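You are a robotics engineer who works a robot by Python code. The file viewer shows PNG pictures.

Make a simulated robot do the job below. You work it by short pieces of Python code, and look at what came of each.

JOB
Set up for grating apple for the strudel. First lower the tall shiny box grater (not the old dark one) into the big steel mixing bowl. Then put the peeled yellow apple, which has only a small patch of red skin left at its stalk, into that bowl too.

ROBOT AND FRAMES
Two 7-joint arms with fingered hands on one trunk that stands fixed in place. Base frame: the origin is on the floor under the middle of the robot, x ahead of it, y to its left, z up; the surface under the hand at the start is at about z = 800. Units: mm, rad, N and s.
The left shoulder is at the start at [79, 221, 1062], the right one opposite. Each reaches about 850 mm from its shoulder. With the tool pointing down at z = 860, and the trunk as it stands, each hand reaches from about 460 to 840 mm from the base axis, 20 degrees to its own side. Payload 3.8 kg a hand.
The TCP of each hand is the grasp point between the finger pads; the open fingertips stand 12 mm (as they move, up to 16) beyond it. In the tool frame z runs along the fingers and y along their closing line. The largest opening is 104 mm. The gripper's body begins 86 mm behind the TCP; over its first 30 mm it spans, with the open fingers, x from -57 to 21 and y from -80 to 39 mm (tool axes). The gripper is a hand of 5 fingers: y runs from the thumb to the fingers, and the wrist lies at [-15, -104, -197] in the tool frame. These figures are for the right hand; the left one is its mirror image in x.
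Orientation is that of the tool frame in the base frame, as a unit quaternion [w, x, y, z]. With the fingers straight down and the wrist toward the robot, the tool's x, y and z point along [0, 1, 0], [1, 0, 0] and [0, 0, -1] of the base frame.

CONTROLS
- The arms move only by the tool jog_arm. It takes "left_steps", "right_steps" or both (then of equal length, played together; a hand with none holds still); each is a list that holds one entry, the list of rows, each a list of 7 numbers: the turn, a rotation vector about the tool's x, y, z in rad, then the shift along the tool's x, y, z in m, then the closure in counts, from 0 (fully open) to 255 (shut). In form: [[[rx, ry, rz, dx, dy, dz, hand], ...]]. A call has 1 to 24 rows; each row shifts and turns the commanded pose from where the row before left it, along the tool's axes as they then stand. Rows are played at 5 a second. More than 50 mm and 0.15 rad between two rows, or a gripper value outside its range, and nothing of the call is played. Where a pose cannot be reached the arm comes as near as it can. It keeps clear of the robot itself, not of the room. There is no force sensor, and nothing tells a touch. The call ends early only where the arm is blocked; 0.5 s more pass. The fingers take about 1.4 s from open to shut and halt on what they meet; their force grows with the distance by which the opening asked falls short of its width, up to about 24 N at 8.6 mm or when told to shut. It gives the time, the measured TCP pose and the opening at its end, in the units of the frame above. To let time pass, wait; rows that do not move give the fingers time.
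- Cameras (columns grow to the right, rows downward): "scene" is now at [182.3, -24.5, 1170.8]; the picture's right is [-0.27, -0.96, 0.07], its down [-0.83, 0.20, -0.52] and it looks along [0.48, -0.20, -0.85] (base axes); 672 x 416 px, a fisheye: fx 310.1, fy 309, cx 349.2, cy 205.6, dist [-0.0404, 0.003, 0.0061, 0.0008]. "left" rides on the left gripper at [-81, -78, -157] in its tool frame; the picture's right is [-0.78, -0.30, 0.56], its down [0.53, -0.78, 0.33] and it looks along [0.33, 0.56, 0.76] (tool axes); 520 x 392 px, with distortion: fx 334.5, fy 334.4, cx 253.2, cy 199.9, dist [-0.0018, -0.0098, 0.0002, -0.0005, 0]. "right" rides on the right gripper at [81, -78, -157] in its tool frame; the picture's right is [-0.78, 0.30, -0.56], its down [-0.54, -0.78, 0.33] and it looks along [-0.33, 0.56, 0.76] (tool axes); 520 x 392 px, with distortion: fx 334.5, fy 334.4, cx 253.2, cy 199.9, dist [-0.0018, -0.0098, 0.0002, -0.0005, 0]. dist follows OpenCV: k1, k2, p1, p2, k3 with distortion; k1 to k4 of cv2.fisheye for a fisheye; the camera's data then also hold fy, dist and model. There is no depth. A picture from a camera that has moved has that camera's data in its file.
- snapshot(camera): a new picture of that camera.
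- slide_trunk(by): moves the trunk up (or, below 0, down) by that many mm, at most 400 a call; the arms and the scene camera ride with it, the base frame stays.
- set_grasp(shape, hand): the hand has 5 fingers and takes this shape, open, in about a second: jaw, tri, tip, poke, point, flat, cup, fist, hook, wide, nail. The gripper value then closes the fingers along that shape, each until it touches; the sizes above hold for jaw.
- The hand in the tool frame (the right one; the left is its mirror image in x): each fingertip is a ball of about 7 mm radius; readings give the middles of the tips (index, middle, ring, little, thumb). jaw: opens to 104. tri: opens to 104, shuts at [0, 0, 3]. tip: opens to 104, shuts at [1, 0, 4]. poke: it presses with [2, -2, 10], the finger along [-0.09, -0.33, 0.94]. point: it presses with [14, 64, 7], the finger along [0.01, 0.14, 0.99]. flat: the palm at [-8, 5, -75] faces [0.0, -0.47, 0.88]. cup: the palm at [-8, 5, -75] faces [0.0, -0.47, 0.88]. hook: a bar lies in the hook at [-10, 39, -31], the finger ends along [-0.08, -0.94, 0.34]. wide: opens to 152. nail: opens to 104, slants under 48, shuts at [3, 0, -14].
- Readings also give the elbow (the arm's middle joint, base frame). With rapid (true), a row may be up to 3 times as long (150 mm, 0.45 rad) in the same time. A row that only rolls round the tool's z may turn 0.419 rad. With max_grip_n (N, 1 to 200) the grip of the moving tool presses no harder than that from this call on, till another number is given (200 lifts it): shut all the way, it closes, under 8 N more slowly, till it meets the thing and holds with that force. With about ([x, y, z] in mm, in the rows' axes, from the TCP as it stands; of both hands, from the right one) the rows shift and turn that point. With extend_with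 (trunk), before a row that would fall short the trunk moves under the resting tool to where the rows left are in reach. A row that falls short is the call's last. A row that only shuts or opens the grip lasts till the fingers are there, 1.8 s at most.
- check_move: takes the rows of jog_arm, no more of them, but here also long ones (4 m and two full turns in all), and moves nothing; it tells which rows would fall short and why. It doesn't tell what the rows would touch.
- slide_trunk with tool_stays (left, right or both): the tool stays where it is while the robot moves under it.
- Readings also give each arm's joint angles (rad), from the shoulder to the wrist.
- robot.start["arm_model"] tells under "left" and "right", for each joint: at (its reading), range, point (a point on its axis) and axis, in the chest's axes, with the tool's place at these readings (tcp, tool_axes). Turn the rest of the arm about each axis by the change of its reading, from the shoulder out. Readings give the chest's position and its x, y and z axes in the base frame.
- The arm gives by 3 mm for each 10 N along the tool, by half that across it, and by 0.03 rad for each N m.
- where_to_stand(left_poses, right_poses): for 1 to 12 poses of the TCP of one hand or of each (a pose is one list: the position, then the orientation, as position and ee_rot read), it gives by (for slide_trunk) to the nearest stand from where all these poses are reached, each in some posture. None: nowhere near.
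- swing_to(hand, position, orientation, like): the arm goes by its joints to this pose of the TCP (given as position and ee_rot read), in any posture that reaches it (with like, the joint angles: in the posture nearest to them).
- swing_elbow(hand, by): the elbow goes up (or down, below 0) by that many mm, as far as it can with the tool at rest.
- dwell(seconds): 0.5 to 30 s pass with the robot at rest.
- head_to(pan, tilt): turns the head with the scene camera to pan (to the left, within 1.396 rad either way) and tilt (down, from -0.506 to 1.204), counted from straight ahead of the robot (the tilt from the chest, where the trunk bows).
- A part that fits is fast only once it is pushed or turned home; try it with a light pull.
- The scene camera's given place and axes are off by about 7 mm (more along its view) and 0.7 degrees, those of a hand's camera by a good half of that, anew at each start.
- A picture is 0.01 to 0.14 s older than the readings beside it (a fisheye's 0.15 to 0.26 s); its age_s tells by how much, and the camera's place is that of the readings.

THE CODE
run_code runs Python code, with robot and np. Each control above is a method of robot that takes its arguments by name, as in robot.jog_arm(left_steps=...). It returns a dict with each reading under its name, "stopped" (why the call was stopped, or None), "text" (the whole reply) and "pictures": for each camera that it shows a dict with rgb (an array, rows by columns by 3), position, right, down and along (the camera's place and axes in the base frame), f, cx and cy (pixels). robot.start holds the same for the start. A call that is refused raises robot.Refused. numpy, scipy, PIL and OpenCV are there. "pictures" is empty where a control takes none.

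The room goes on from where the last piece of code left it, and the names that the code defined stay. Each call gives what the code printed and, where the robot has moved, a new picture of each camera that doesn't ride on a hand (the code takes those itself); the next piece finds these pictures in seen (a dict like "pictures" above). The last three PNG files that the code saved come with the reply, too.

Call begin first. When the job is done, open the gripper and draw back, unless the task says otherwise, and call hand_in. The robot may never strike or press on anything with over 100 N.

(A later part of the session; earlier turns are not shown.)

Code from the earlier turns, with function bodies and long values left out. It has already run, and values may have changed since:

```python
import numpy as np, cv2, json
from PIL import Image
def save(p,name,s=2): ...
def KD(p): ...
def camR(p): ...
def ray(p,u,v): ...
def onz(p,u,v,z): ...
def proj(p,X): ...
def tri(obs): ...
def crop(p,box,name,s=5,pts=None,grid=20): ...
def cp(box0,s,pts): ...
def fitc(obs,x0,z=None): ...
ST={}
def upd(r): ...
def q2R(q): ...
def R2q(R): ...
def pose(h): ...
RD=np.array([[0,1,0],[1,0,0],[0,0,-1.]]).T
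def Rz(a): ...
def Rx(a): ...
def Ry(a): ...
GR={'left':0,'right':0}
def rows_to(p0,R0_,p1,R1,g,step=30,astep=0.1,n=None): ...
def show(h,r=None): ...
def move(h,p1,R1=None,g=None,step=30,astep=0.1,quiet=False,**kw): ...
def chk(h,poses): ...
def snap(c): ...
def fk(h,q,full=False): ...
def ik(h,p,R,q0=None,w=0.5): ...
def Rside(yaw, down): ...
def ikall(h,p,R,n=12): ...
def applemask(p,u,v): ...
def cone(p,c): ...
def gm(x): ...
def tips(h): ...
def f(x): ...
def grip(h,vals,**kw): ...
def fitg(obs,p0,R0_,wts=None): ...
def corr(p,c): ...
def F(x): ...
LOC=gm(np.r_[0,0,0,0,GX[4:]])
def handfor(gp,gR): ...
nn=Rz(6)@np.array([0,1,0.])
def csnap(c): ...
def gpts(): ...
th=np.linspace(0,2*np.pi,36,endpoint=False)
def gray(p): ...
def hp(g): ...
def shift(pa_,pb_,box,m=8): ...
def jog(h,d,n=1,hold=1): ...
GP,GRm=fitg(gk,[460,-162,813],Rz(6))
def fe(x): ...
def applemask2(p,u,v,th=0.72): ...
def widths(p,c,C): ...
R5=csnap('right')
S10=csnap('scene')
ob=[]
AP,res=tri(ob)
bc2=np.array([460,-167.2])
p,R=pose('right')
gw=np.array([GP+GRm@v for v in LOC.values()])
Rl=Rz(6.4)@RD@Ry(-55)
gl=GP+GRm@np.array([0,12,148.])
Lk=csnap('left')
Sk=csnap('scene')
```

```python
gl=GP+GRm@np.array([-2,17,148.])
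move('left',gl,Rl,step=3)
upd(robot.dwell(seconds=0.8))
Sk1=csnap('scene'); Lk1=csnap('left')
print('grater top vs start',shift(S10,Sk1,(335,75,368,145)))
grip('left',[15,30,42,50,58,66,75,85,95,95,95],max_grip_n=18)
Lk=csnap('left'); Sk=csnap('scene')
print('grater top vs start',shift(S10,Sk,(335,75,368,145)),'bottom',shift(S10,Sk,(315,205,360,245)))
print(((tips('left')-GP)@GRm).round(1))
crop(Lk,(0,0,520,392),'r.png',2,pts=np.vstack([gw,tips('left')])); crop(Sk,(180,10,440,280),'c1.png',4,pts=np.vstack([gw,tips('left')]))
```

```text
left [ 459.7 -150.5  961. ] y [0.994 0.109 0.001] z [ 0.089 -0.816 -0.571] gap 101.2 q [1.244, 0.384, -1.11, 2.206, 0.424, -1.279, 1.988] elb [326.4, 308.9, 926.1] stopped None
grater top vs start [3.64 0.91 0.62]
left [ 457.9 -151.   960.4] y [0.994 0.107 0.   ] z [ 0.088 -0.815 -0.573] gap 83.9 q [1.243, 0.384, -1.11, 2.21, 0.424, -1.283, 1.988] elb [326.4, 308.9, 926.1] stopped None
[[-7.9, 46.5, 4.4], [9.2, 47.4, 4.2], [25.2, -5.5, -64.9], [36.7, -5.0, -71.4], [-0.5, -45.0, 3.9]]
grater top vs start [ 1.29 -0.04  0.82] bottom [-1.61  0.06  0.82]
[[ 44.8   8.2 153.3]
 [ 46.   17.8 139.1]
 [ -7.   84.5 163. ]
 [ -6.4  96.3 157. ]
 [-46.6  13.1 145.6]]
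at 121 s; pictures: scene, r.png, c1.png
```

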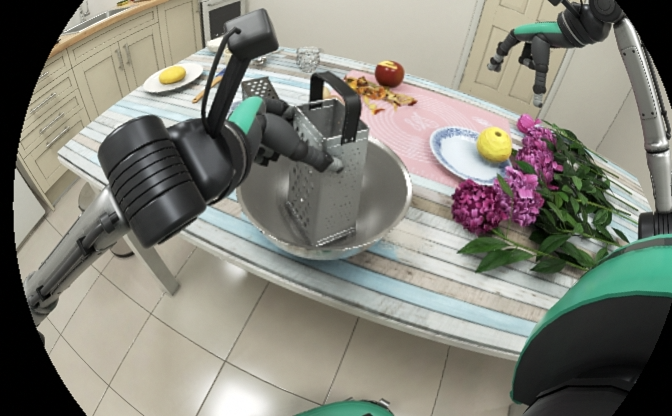

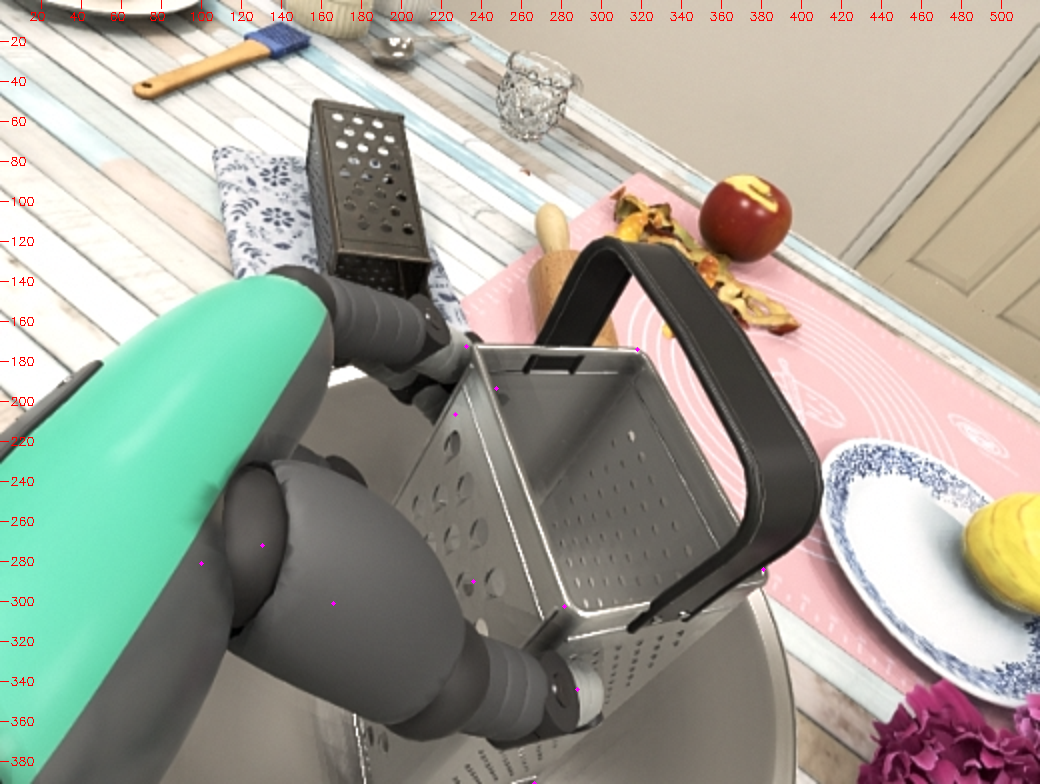

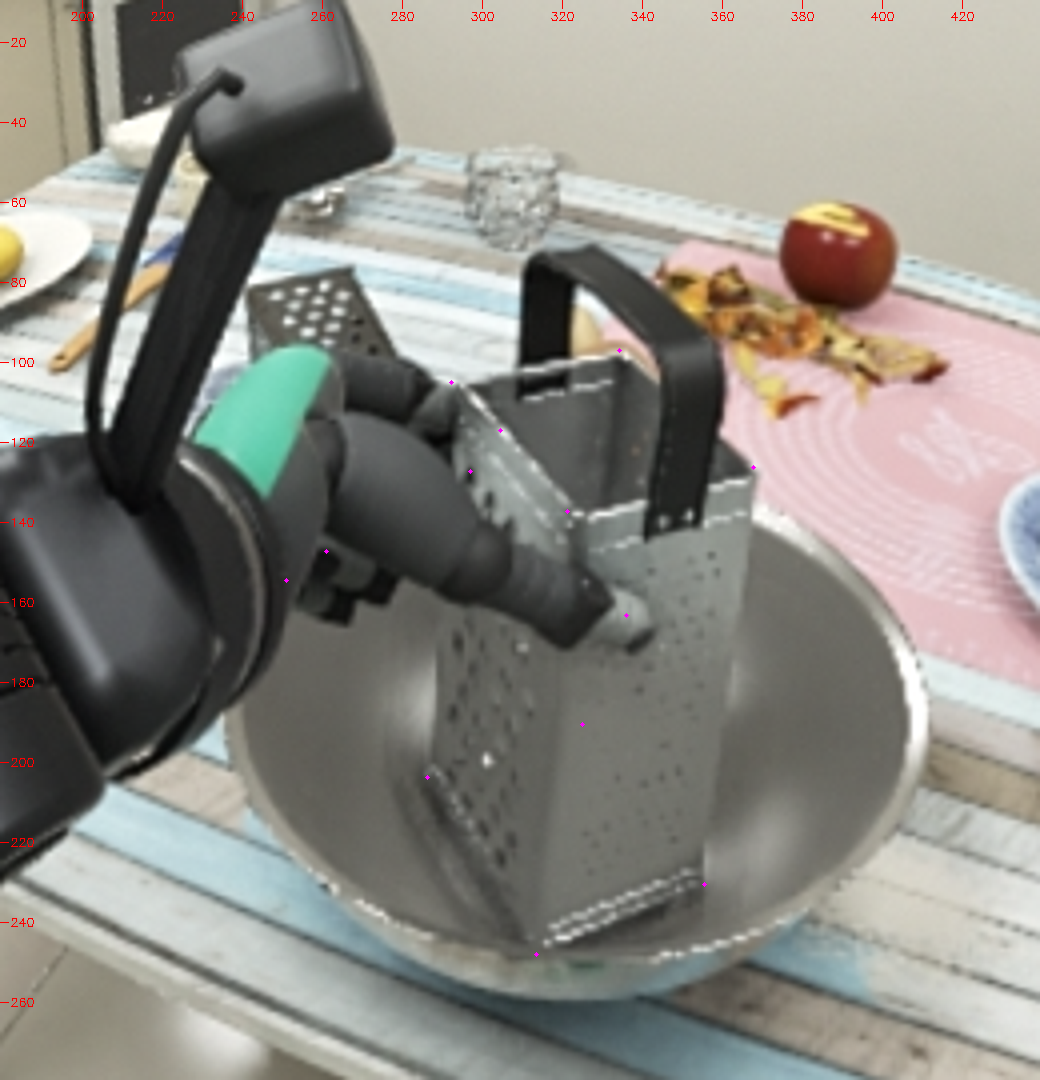

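```python
p,R=pose('left')
gk=[(Sk,k,*uv) for k,uv in zip(['tnl','tnr','tfl','tfr','bnl','bnr','bfl'],cp((180,10),4,[(572,520),(758,478),(456,382),(622,352),(540,952),(708,888),(428,775)]))]
gk+=[(Lk,k,u/2,v/2) for k,u,v in [('tnl',566,620),('tfl',473,342),('tfr',643,348),('tnr',773,583)]]
gp_,gR_=fitg(gk,GP,GRm)
HP=R.T@(gp_-p); HR=R.T@gR_
gt=np.r_[bc2,0]+22*nn; gRt=Rz(6.4)
move('left',p+[0,0,8],step=4)
p1,R1_=handfor(gt+[0,0,832],gRt)
move('left',p1,R1_,step=4)
upd(robot.dwell(seconds=0.8))
Lk=csnap('left'); Sk=csnap('scene')
bowlpts=np.vstack([np.c_[bc2[0]+r_*np.cos(th),bc2[1]+r_*np.sin(th),np.full(36,z_)] for r_,z_ in ((120,900),(50.3,803.9))])
crop(Lk,(0,0,520,392),'r.png',2,pts=np.vstack([gpts()])); crop(Sk,(180,10,440,280),'c1.png',4,pts=np.vstack([gpts(),bowlpts]))
```

```text
grater base [ 457.7 -164.2  814.2] rpy [1.  0.  5.8] res [-0.6 -1.3  0.1 -2.  -0.4 -0.5  0.8 -1.2 -1.   0.1 -0.7 -1.   0.1 -0.8
  0.2 -0.2 -1.2  2.6  1.4  1.7 -0.6 -0.9]
left [ 458.  -149.8  969.8] y [0.994 0.107 0.001] z [ 0.089 -0.814 -0.574] gap 83.8 q [1.258, 0.375, -1.094, 2.21, 0.443, -1.299, 1.981] elb [325.9, 304.4, 923.9] stopped None
left [ 455.8 -129.9  976.9] y [ 0.993  0.116 -0.002] z [ 0.095 -0.826 -0.556] gap 83.8 q [1.255, 0.445, -1.061, 2.265, 0.482, -1.29, 1.995] elb [317.8, 321.3, 926.9] stopped None
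at 124 s; pictures: scene, r.png, c1.png
```

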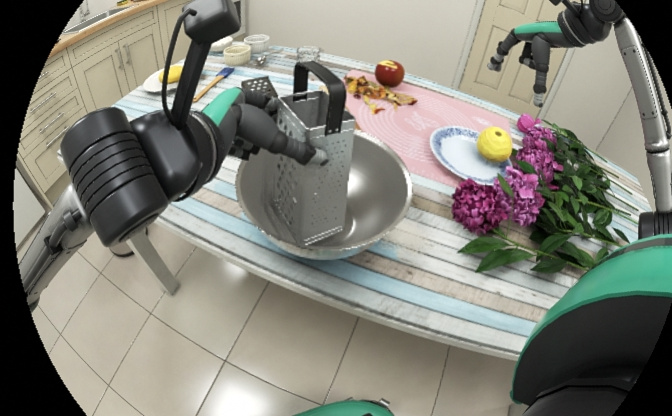

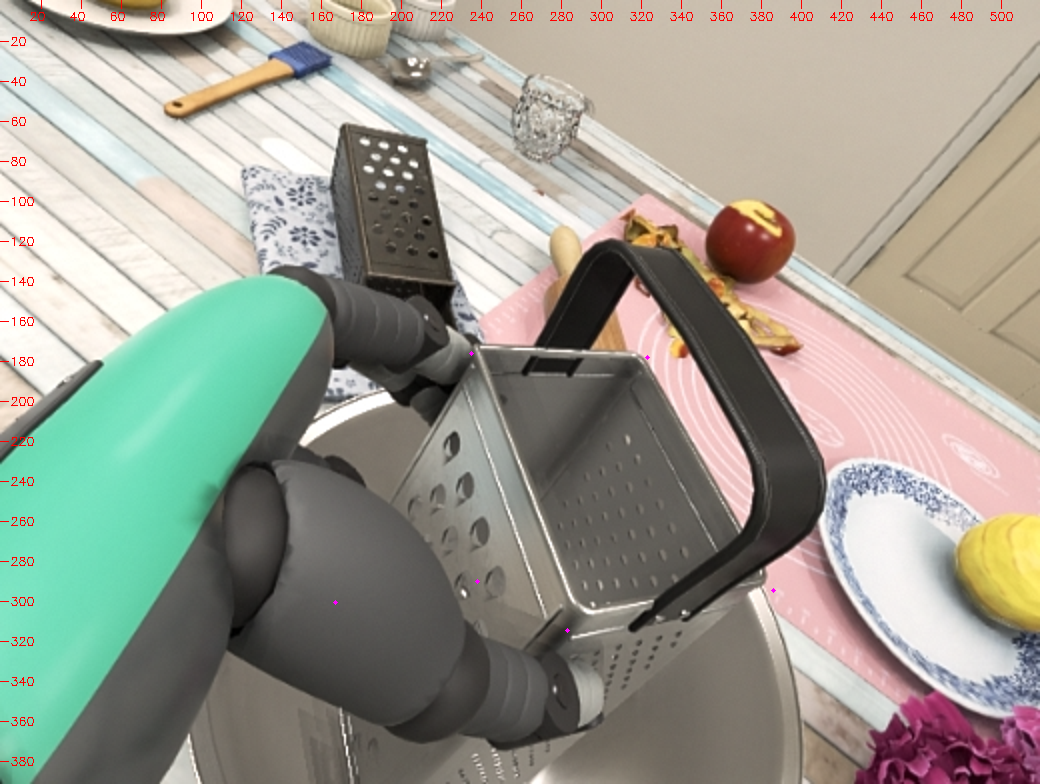

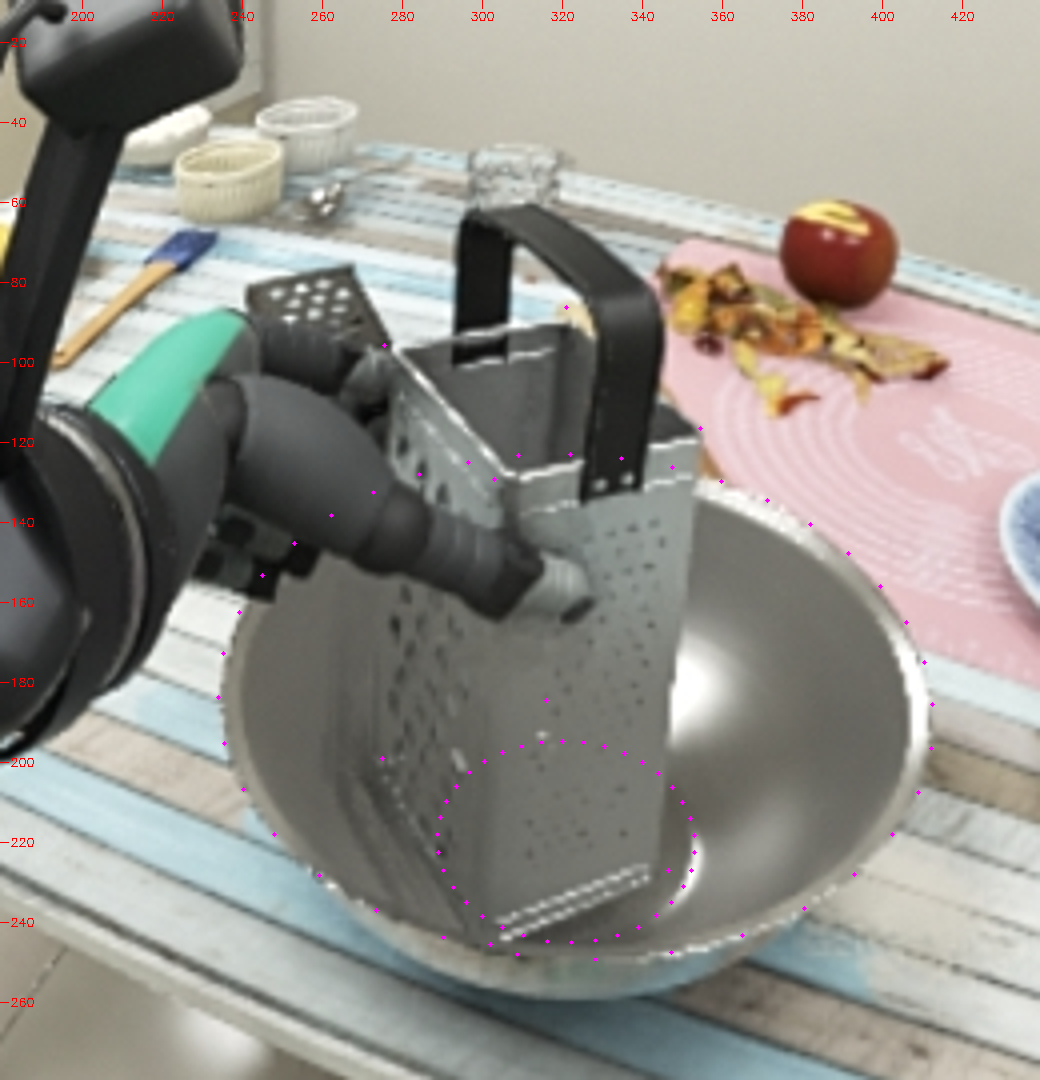

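```python
ref=Lk; Sref=Sk
lbox=[(285,200,335,290),(290,120,340,160)]
rb=[(385,170,418,225),(230,175,255,225)]
gb=(305,205,345,246)
for dz in (2,1.5,1.5,1.5,1.5):
    jog('left',[0,0,-dz],n=1,hold=3)
    Lk=csnap('left'); Sk=csnap('scene')
    p,R=pose('left'); sh=shift(ref,Lk,lbox[0]); ss=[shift(Sref,Sk,b) for b in rb]; sg=shift(Sref,Sk,gb)
    print(p,(p+R@HP).round(1),'in hand',sh,'bowl',ss,'foot',sg)
    if max(np.hypot(*q[:2]) for q in ss)>0.5 or np.hypot(*sh[:2])>1.2: break
crop(Sk,(180,10,440,280),'c1.png',4,pts=np.vstack([gpts(),bowlpts]))
```

```text
[ 456.7 -128.8  973.9] [ 456.5 -144.7  828. ] in hand [ 0.94 -0.57  0.8 ] bowl [array([-0.02,  0.04,  0.99]), array([ 0.  , -0.01,  0.97])] foot [ 1.81 -0.02  0.89]
[ 455.1 -129.9  973.1] [ 454.8 -146.2  827.2] in hand [ 2.06 -1.04  0.66] bowl [array([-0.27,  0.14,  0.92]), array([-0.19, -0.01,  0.91])] foot [1.35 0.08 0.86]
at 126 s; pictures: scene, c1.png
```

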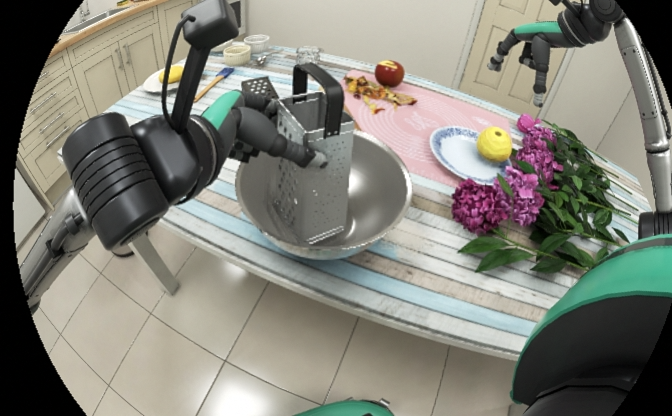

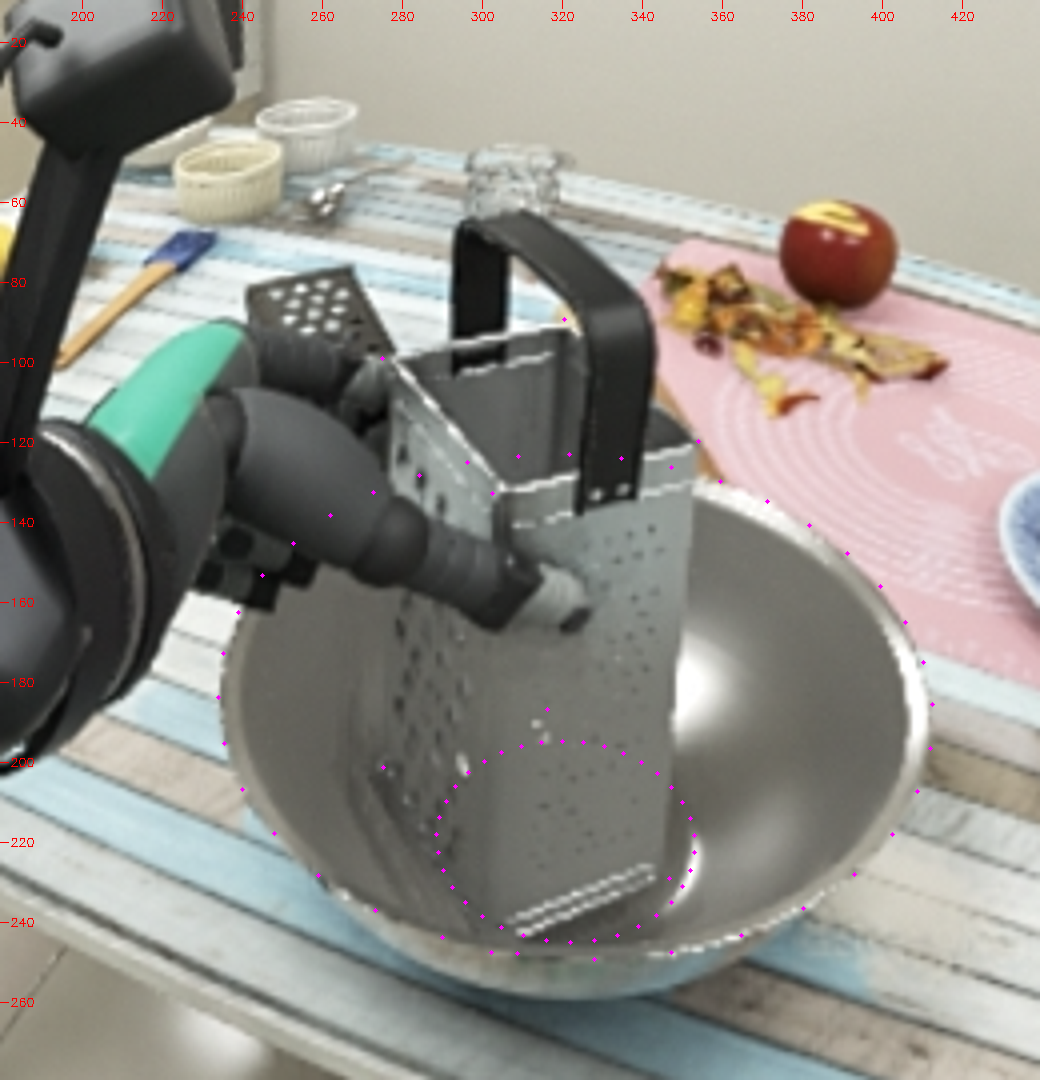

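```python
Shold=Sk; Lhold=Lk
gk=[(Sk,k,*uv) for k,uv in zip(['tnl','tnr','tfl','tfr','bnl','bnr'],cp((180,10),4,[(498,490),(698,445),(388,358),(566,326),(500,945),(664,872)]))]
GP2,GR2=fitg(gk,gt+[0,0,827],gRt)
upd(robot.set_grasp(shape='jaw',hand='right')); GR['right']=0
Rq=Rz(-12)@RD
chk('right',[(AP+[0,0,95],Rq),(AP+[0,0,-10],Rq)])
move('right',AP+[0,0,95],Rq,step=20)
upd(robot.dwell(seconds=0.5))
R6=csnap('right'); S11=csnap('scene')
c=applemask2(R6,*proj(R6,AP)[0]-[8,0]); ax,ang=cone(R6,c); o6=(R6,*proj(R6,R6['position']+100*ax)[0]); print(o6[1:],proj(R6,AP),tri(ob+[o6]))
thumb=AP+Rq@[0,-60,12]
crop(R6,(0,0,520,392),'r.png',2,pts=np.vstack([AP,thumb,tips('right')])); crop(S11,(400,20,640,240),'c1.png',4,pts=np.vstack([AP,thumb,tips('right')]))
show('left')
```

```text
grater base [ 460.8 -149.   821.9] rpy [0.2 0.5 6.7] res [ 0.3  0.4 -0.2 -0.8  0.4  1.  -0.  -0.5 -1.4 -0.1  1.  -0. ]
every row is in reach
right fingertips at the last pose, as now bent (base frame): [[553.0, -592.0, 832.0], [549.0, -609.0, 831.0], [539.0, -623.0, 834.0], [532.0, -639.0, 850.0], [435.0, -574.0, 833.0]]
right [ 494.3 -586.9  938.6] y [ 0.98  -0.201  0.   ] z [ 0.  0. -1.] gap 103.8 q [0.18, 1.295, 0.56, 1.578, 1.234, -1.398, 0.044] elb [101.7, -503.7, 992.8] stopped None
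(np.float64(185.16938213694647), np.float64(283.8931973295446)) [[185.21398637 285.64763784]] (array([ 492.8, -586.4,  843.1]), array([0.4, 0.4, 0.9]))
left [ 454.9 -129.9  972.9] y [ 0.993  0.116 -0.001] z [ 0.096 -0.826 -0.555] gap 83.1 q [1.248, 0.449, -1.065, 2.271, 0.473, -1.285, 1.995] elb [318.0, 324.9, 924.1] stopped None
at 130 s; pictures: scene, r.png, c1.png
```

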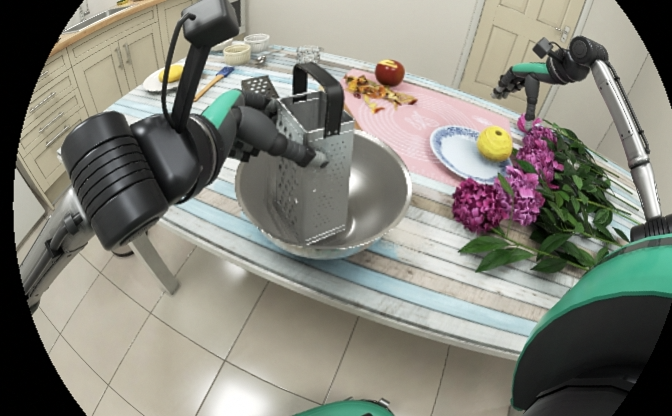

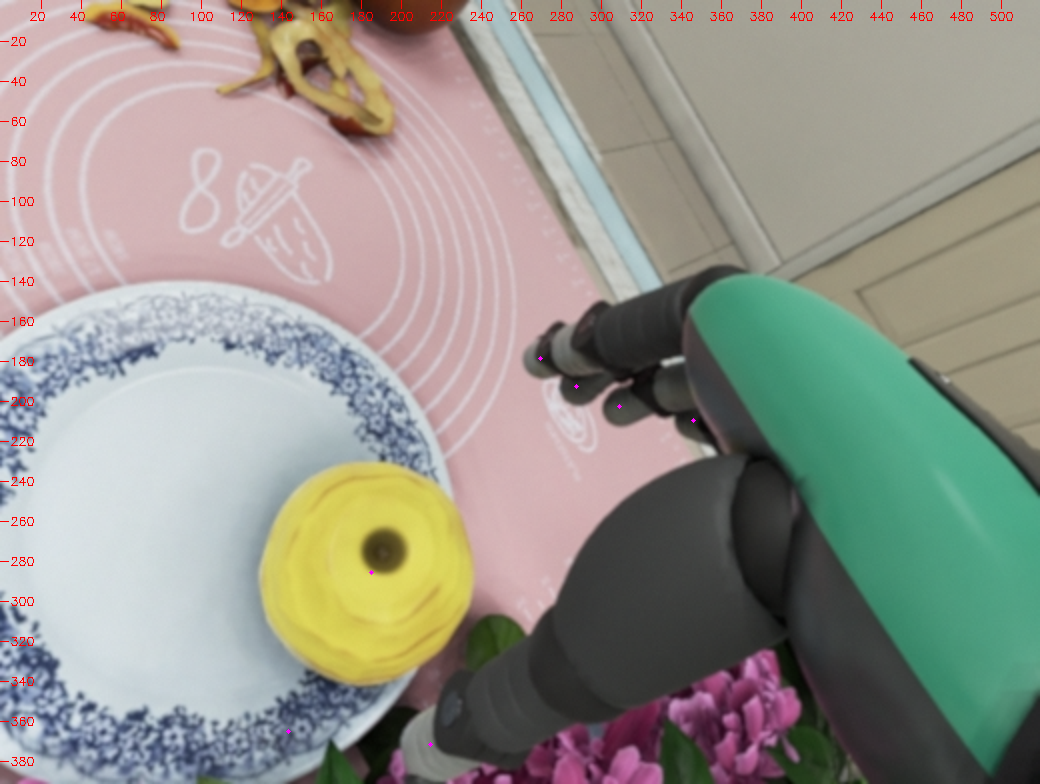

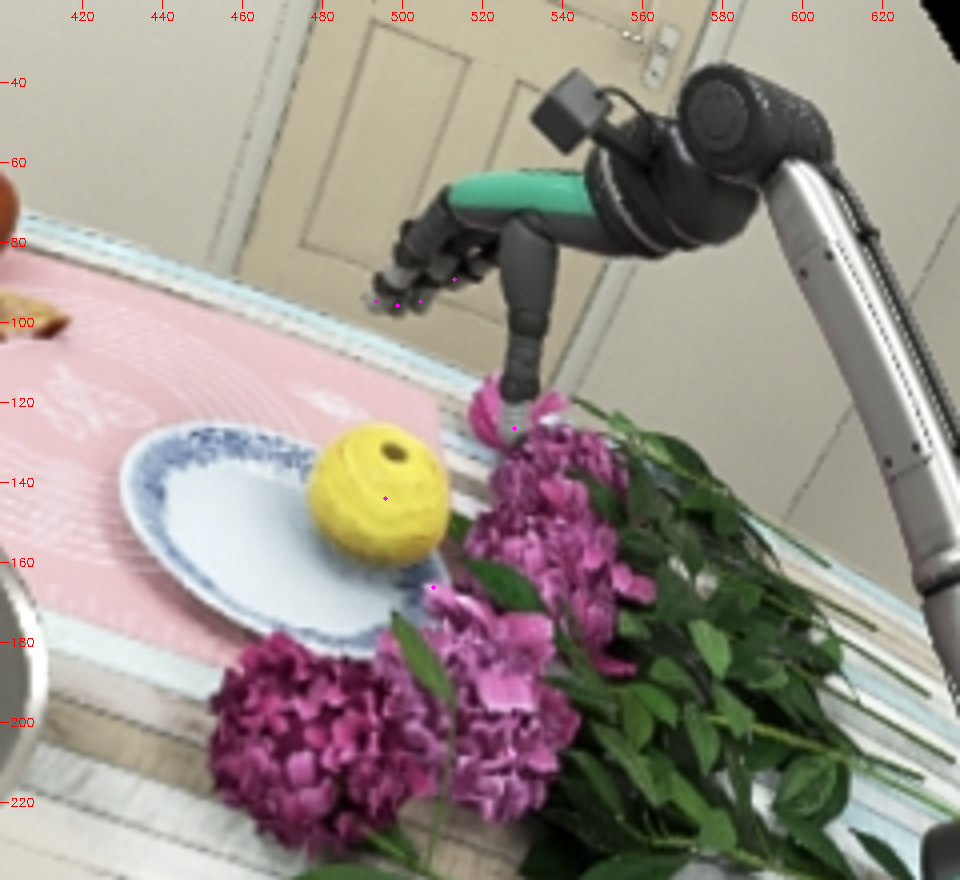

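```python
AP=np.array([492.8,-586.4,843.1])
tp=AP-Rq@np.array([-3,2,-8.])
move('right',tp+[0,0,30],Rq,step=12)
move('right',tp+[0,0,8],Rq,step=6)
move('right',tp,Rq,step=4)
upd(robot.dwell(seconds=0.5))
R7=csnap('right'); S12=csnap('scene')
p,R=pose('right'); print('apple in tool',(R.T@(AP-p)).round(1),'apple moved',shift(S11,S12,(478,135,500,160)),'plate',shift(S11,S12,(428,125,460,165)))
crop(R7,(120,100,440,392),'r.png',3,pts=np.vstack([AP,tips('right')])); crop(S12,(420,70,580,210),'c1.png',6,pts=np.vstack([AP,tips('right')]))
```

```text
right [ 491.4 -582.1  866. ] y [ 0.977 -0.211  0.001] z [ 0.002  0.001 -1.   ] gap 103.8 q [0.093, 1.134, 0.572, 1.637, 1.112, -1.318, 0.03] elb [87.2, -492.2, 948.7] stopped None
right [ 489.6 -583.7  842.9] y [ 0.977 -0.211  0.001] z [ 0.002  0.001 -1.   ] gap 103.8 q [0.075, 1.103, 0.56, 1.632, 1.091, -1.279, 0.014] elb [84.4, -488.7, 941.0] stopped None
right [ 492.8 -582.5  833.8] y [ 0.977 -0.211  0.001] z [ 0.002  0.001 -1.   ] gap 103.8 q [0.079, 1.096, 0.536, 1.625, 1.084, -1.26, 0.016] elb [87.9, -487.3, 938.9] stopped None
apple in tool [-3.7  0.8 -9.3] apple moved [0.14 0.13 0.91] plate [-0.01  0.01  1.  ]
at 134 s; pictures: scene, r.png, c1.png
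```

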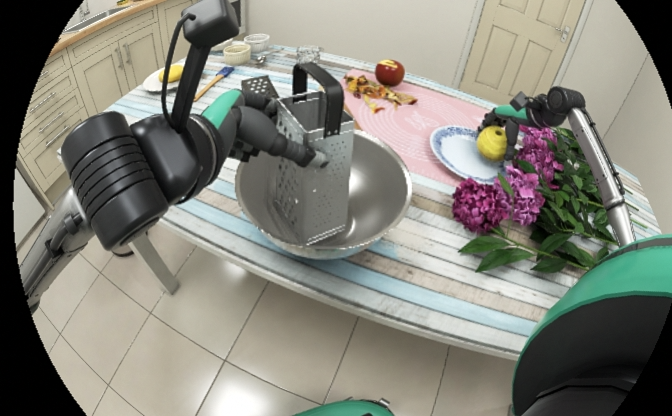

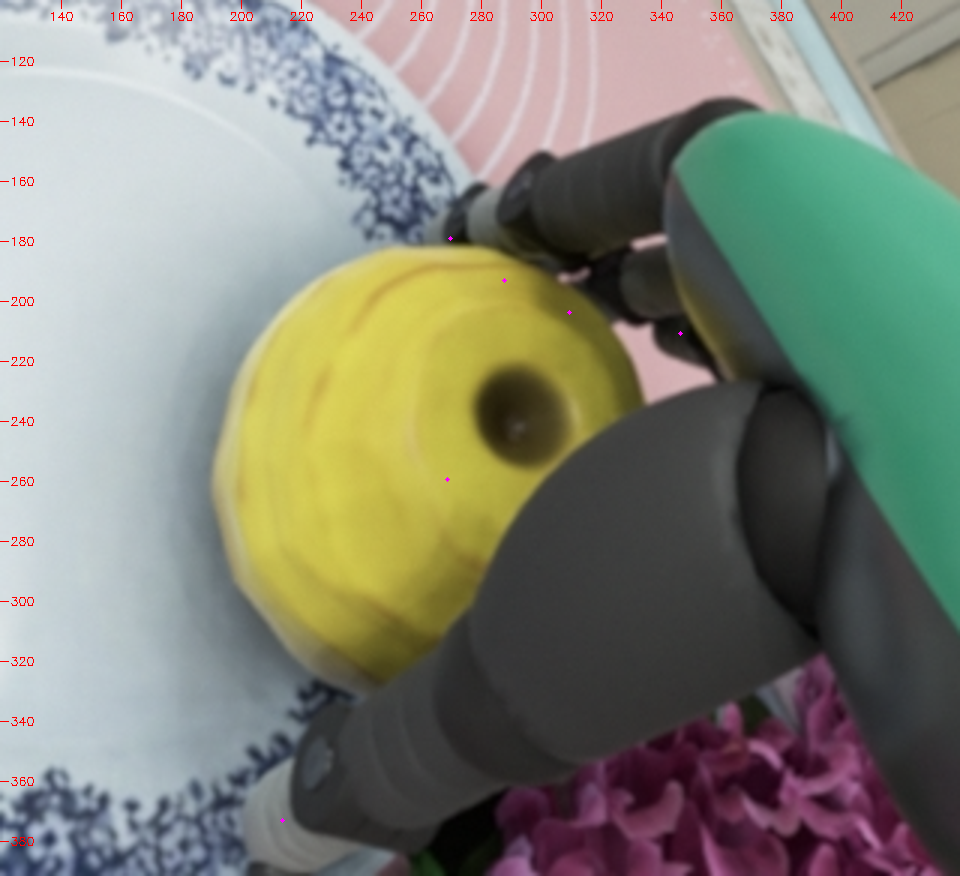

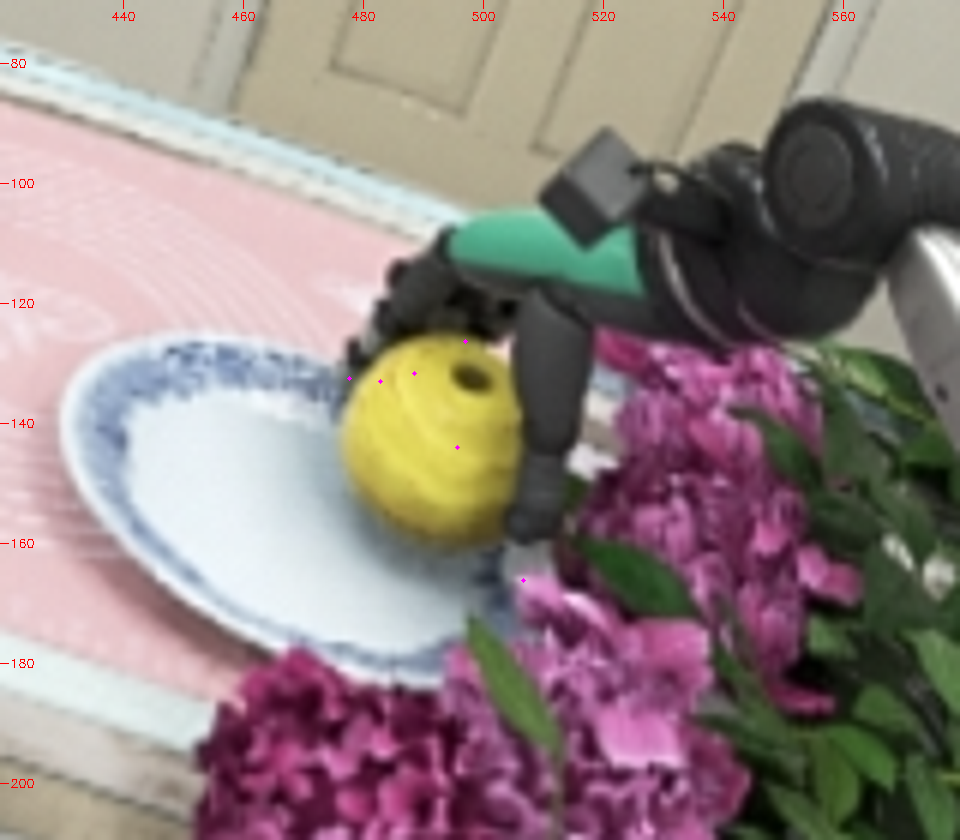

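```python
grip('right',[15,28,40,50,60,72,86,100,110,110,110],max_grip_n=20)
Rg0=csnap('right'); pA,RA=pose('right')
move('right',pA+[0,0,12],step=4)
Rg1=csnap('right')
upd(robot.dwell(seconds=3)); print(ST['right_finger_gap'],ST['right_fingertips'])
Rg2=csnap('right'); Sk=csnap('scene')
ab=(215,195,305,270)
print('open->closed',shift(R7,Rg0,ab,m=14),'lift',shift(Rg0,Rg1,ab),'wait',shift(Rg1,Rg2,ab))
Image.fromarray(np.hstack([Rg0['rgb'][120:392,150:400],Rg2['rgb'][120:392,150:400]])).resize((1000,544),Image.BICUBIC).save('r.png'); crop(Sk,(420,70,580,210),'c1.png',6)
```

```text
right [ 493.  -582.9  833.9] y [ 0.977 -0.211 -0.002] z [-0.001  0.002 -1.   ] gap 79.2 q [0.08, 1.098, 0.536, 1.623, 1.084, -1.26, 0.016] elb [87.9, -487.3, 938.9] stopped None
[[6.2, 47.1, 4.6], [-10.5, 48.2, 4.3], [-27.1, 43.5, 0.0], [-43.6, 43.5, -13.2], [0.1, -41.2, 3.6]]
right [ 493.5 -581.9  846.6] y [ 0.977 -0.214 -0.001] z [-0.002 -0.007 -1.   ] gap 76.3 q [0.087, 1.115, 0.545, 1.634, 1.087, -1.285, 0.026] elb [85.7, -490.2, 943.7] stopped None
78.0 [[6.2, 47.1, 4.6], [-10.4, 47.6, 3.9], [-28.1, 42.6, 0.1], [-43.6, 43.5, -13.2], [0.9, -41.2, 3.9]]
open->closed [ 1.98 -0.94  0.93] lift [ 1.42 -0.04  0.95] wait [-0.19 -0.69  0.95]
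at 142 s; pictures: scene, r.png, c1.png
```

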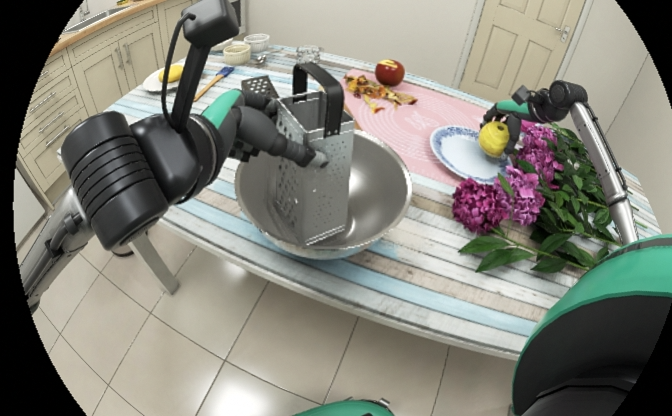

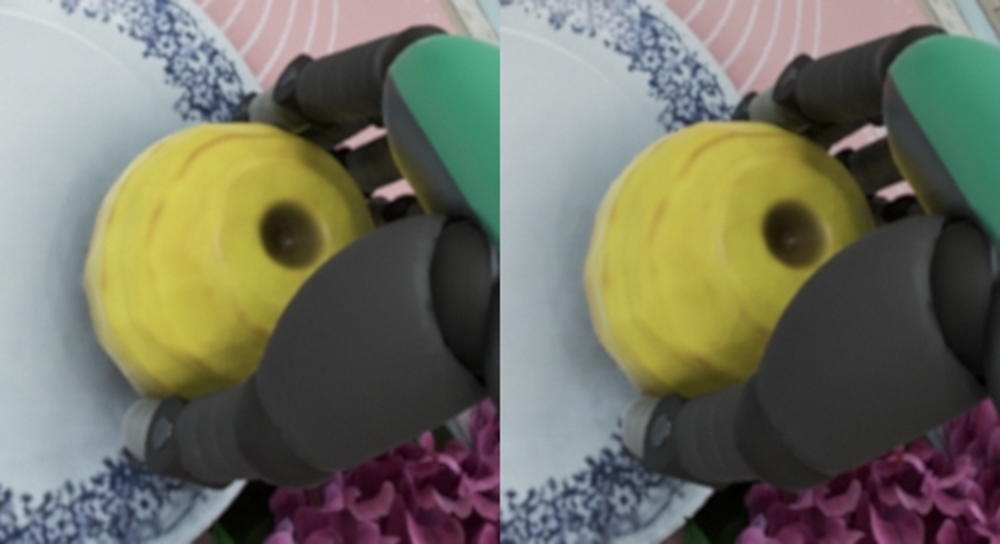

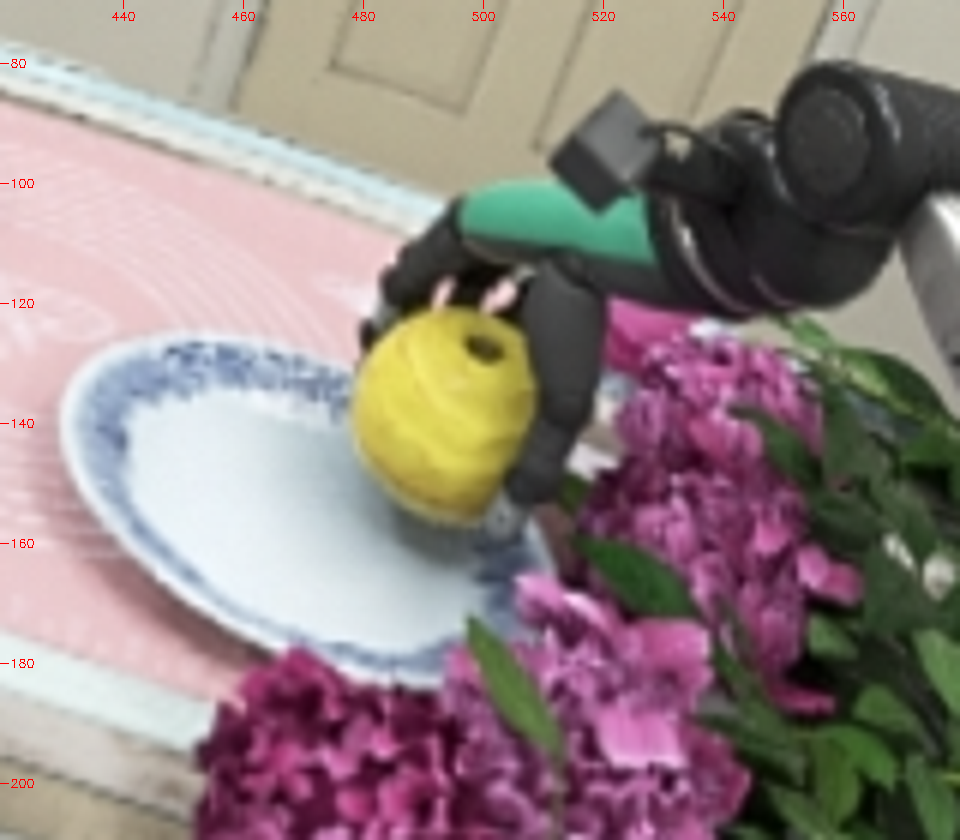

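```python
AT=np.array([-4,3,-10.])
Rr=Rz(26)@RD
seat=np.r_[bc2,0]-55.5*nn+[0,0,866]
ts=seat-Rr@AT
p0=np.array([503,-540,856.])
chk('right',[(p0,Rr),(p0+[0,0,95],Rr),(ts-8*nn+[0,0,95],Rr),(ts,Rr)])
move('right',p0,Rr,step=8,astep=0.05)
Rk=csnap('right'); print('after turn',shift(Rg2,Rk,ab),ST['right_finger_gap'])
move('right',p0+[0,0,30],Rr,step=8)
Rk=csnap('right'); print('after lift',shift(Rg2,Rk,ab),ST['right_finger_gap'])
save(Rk,'r.png')
```

```text
every row is in reach
right fingertips at the last pose, as now bent (base frame): [[498.0, -195.0, 853.0], [506.0, -209.0, 853.0], [510.0, -227.0, 857.0], [517.0, -240.0, 870.0], [421.0, -239.0, 853.0]]
right [ 502.2 -541.4  856. ] y [ 0.898  0.44  -0.001] z [-0.002  0.001 -1.   ] gap 78.0 q [0.312, 1.203, 0.318, 1.442, 1.543, -1.375, -0.677] elb [115.1, -498.4, 969.8] stopped None
after turn [0.5  0.38 0.91] 78.0
right [ 503.6 -541.3  886.1] y [ 0.898  0.44  -0.003] z [-0.003 -0.001 -1.   ] gap 78.1 q [0.386, 1.251, 0.279, 1.435, 1.571, -1.41, -0.646] elb [119.4, -500.2, 980.5] stopped None
after lift [ 0.53 -0.14  0.91] 78.1
at 146 s; pictures: scene, r.png
```

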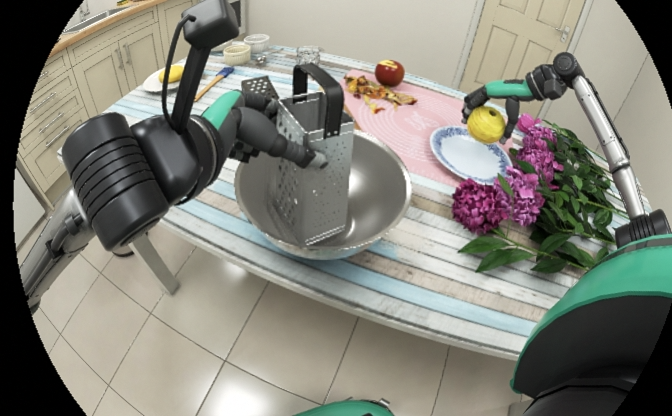

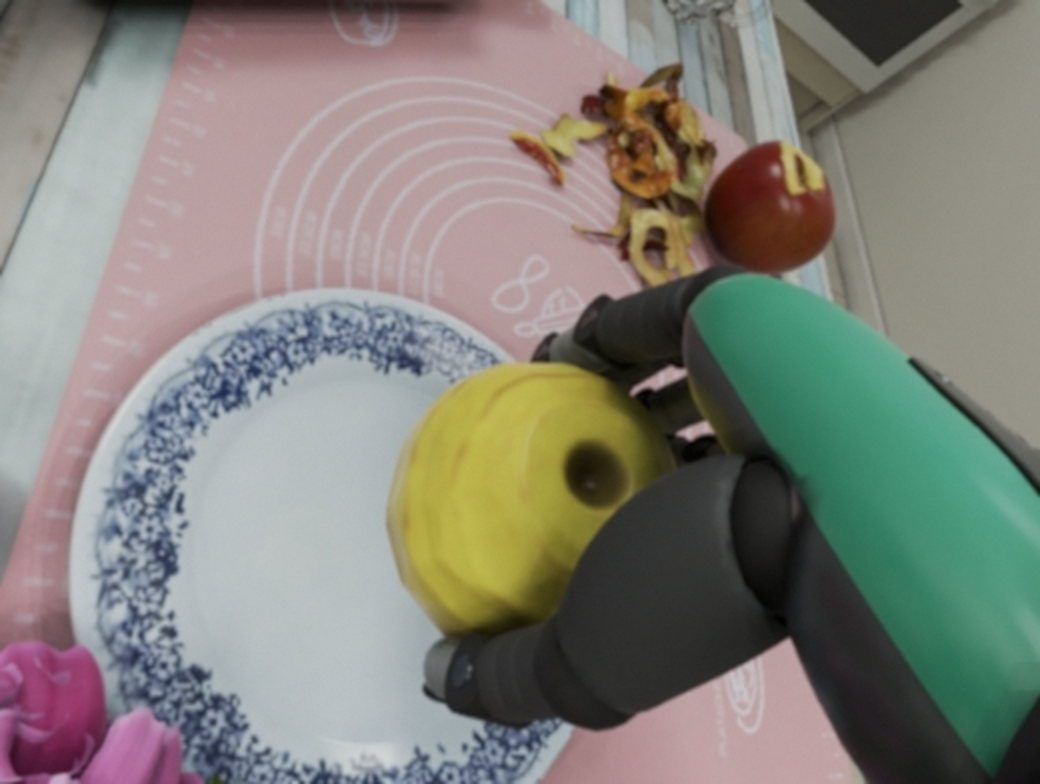

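```python
move('right',np.array([495,-480,945.]),Rr,step=12)
Rk=csnap('right'); s1=shift(Rg2,Rk,ab); print(s1,ST['right_finger_gap'])
if ST['right_finger_gap']>72 and np.hypot(*s1[:2])<4:
    move('right',ts-14*nn+[0,0,92],Rr,step=14)
upd(robot.dwell(seconds=0.5))
Rk=csnap('right'); Sk=csnap('scene'); Lk=csnap('left')
print(shift(Rg2,Rk,ab),ST['right_finger_gap'],'bowl',[shift(Shold,Sk,b) for b in rb],'foot',shift(Shold,Sk,gb)); show('left')
def apos(): p,R=pose('right'); return p+R@AT
gw2=np.array([GP2+GR2@v for v in LOC.values()])
crop(Rk,(0,0,520,392),'r.png',2,pts=np.vstack([gw2,bowlpts,apos()])); crop(Sk,(220,10,480,280),'c1.png',4,pts=np.vstack([gw2,apos()])); save(Lk,'l.png')
```

```text
right [ 493.9 -476.8  946.4] y [0.899 0.438 0.002] z [ 0.     0.004 -1.   ] gap 75.3 q [0.365, 1.278, 0.377, 1.663, 1.573, -1.487, -0.41] elb [115.6, -502.2, 989.6] stopped None
[ 3.11 -0.18  0.79] 75.3
right [ 462.9 -236.5  948.2] y [0.899 0.438 0.001] z [ 0.005 -0.008 -1.   ] gap 70.5 q [0.855, 1.234, -0.244, 2.276, 1.361, -1.443, 0.356] elb [161.5, -494.3, 993.8] stopped None
[-0.9   4.17  0.26] 69.6 bowl [array([-1.43,  0.31,  0.54]), array([-0.29,  0.83,  0.8 ])] foot [ 2.79 -0.03  0.84]
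left [ 455.  -129.9  972.8] y [ 0.993  0.114 -0.005] z [ 0.092 -0.826 -0.556] gap 82.7 q [1.241, 0.45, -1.068, 2.267, 0.469, -1.279, 1.995] elb [316.3, 324.7, 925.9] stopped None
at 153 s; pictures: scene, r.png, c1.png, l.png
```

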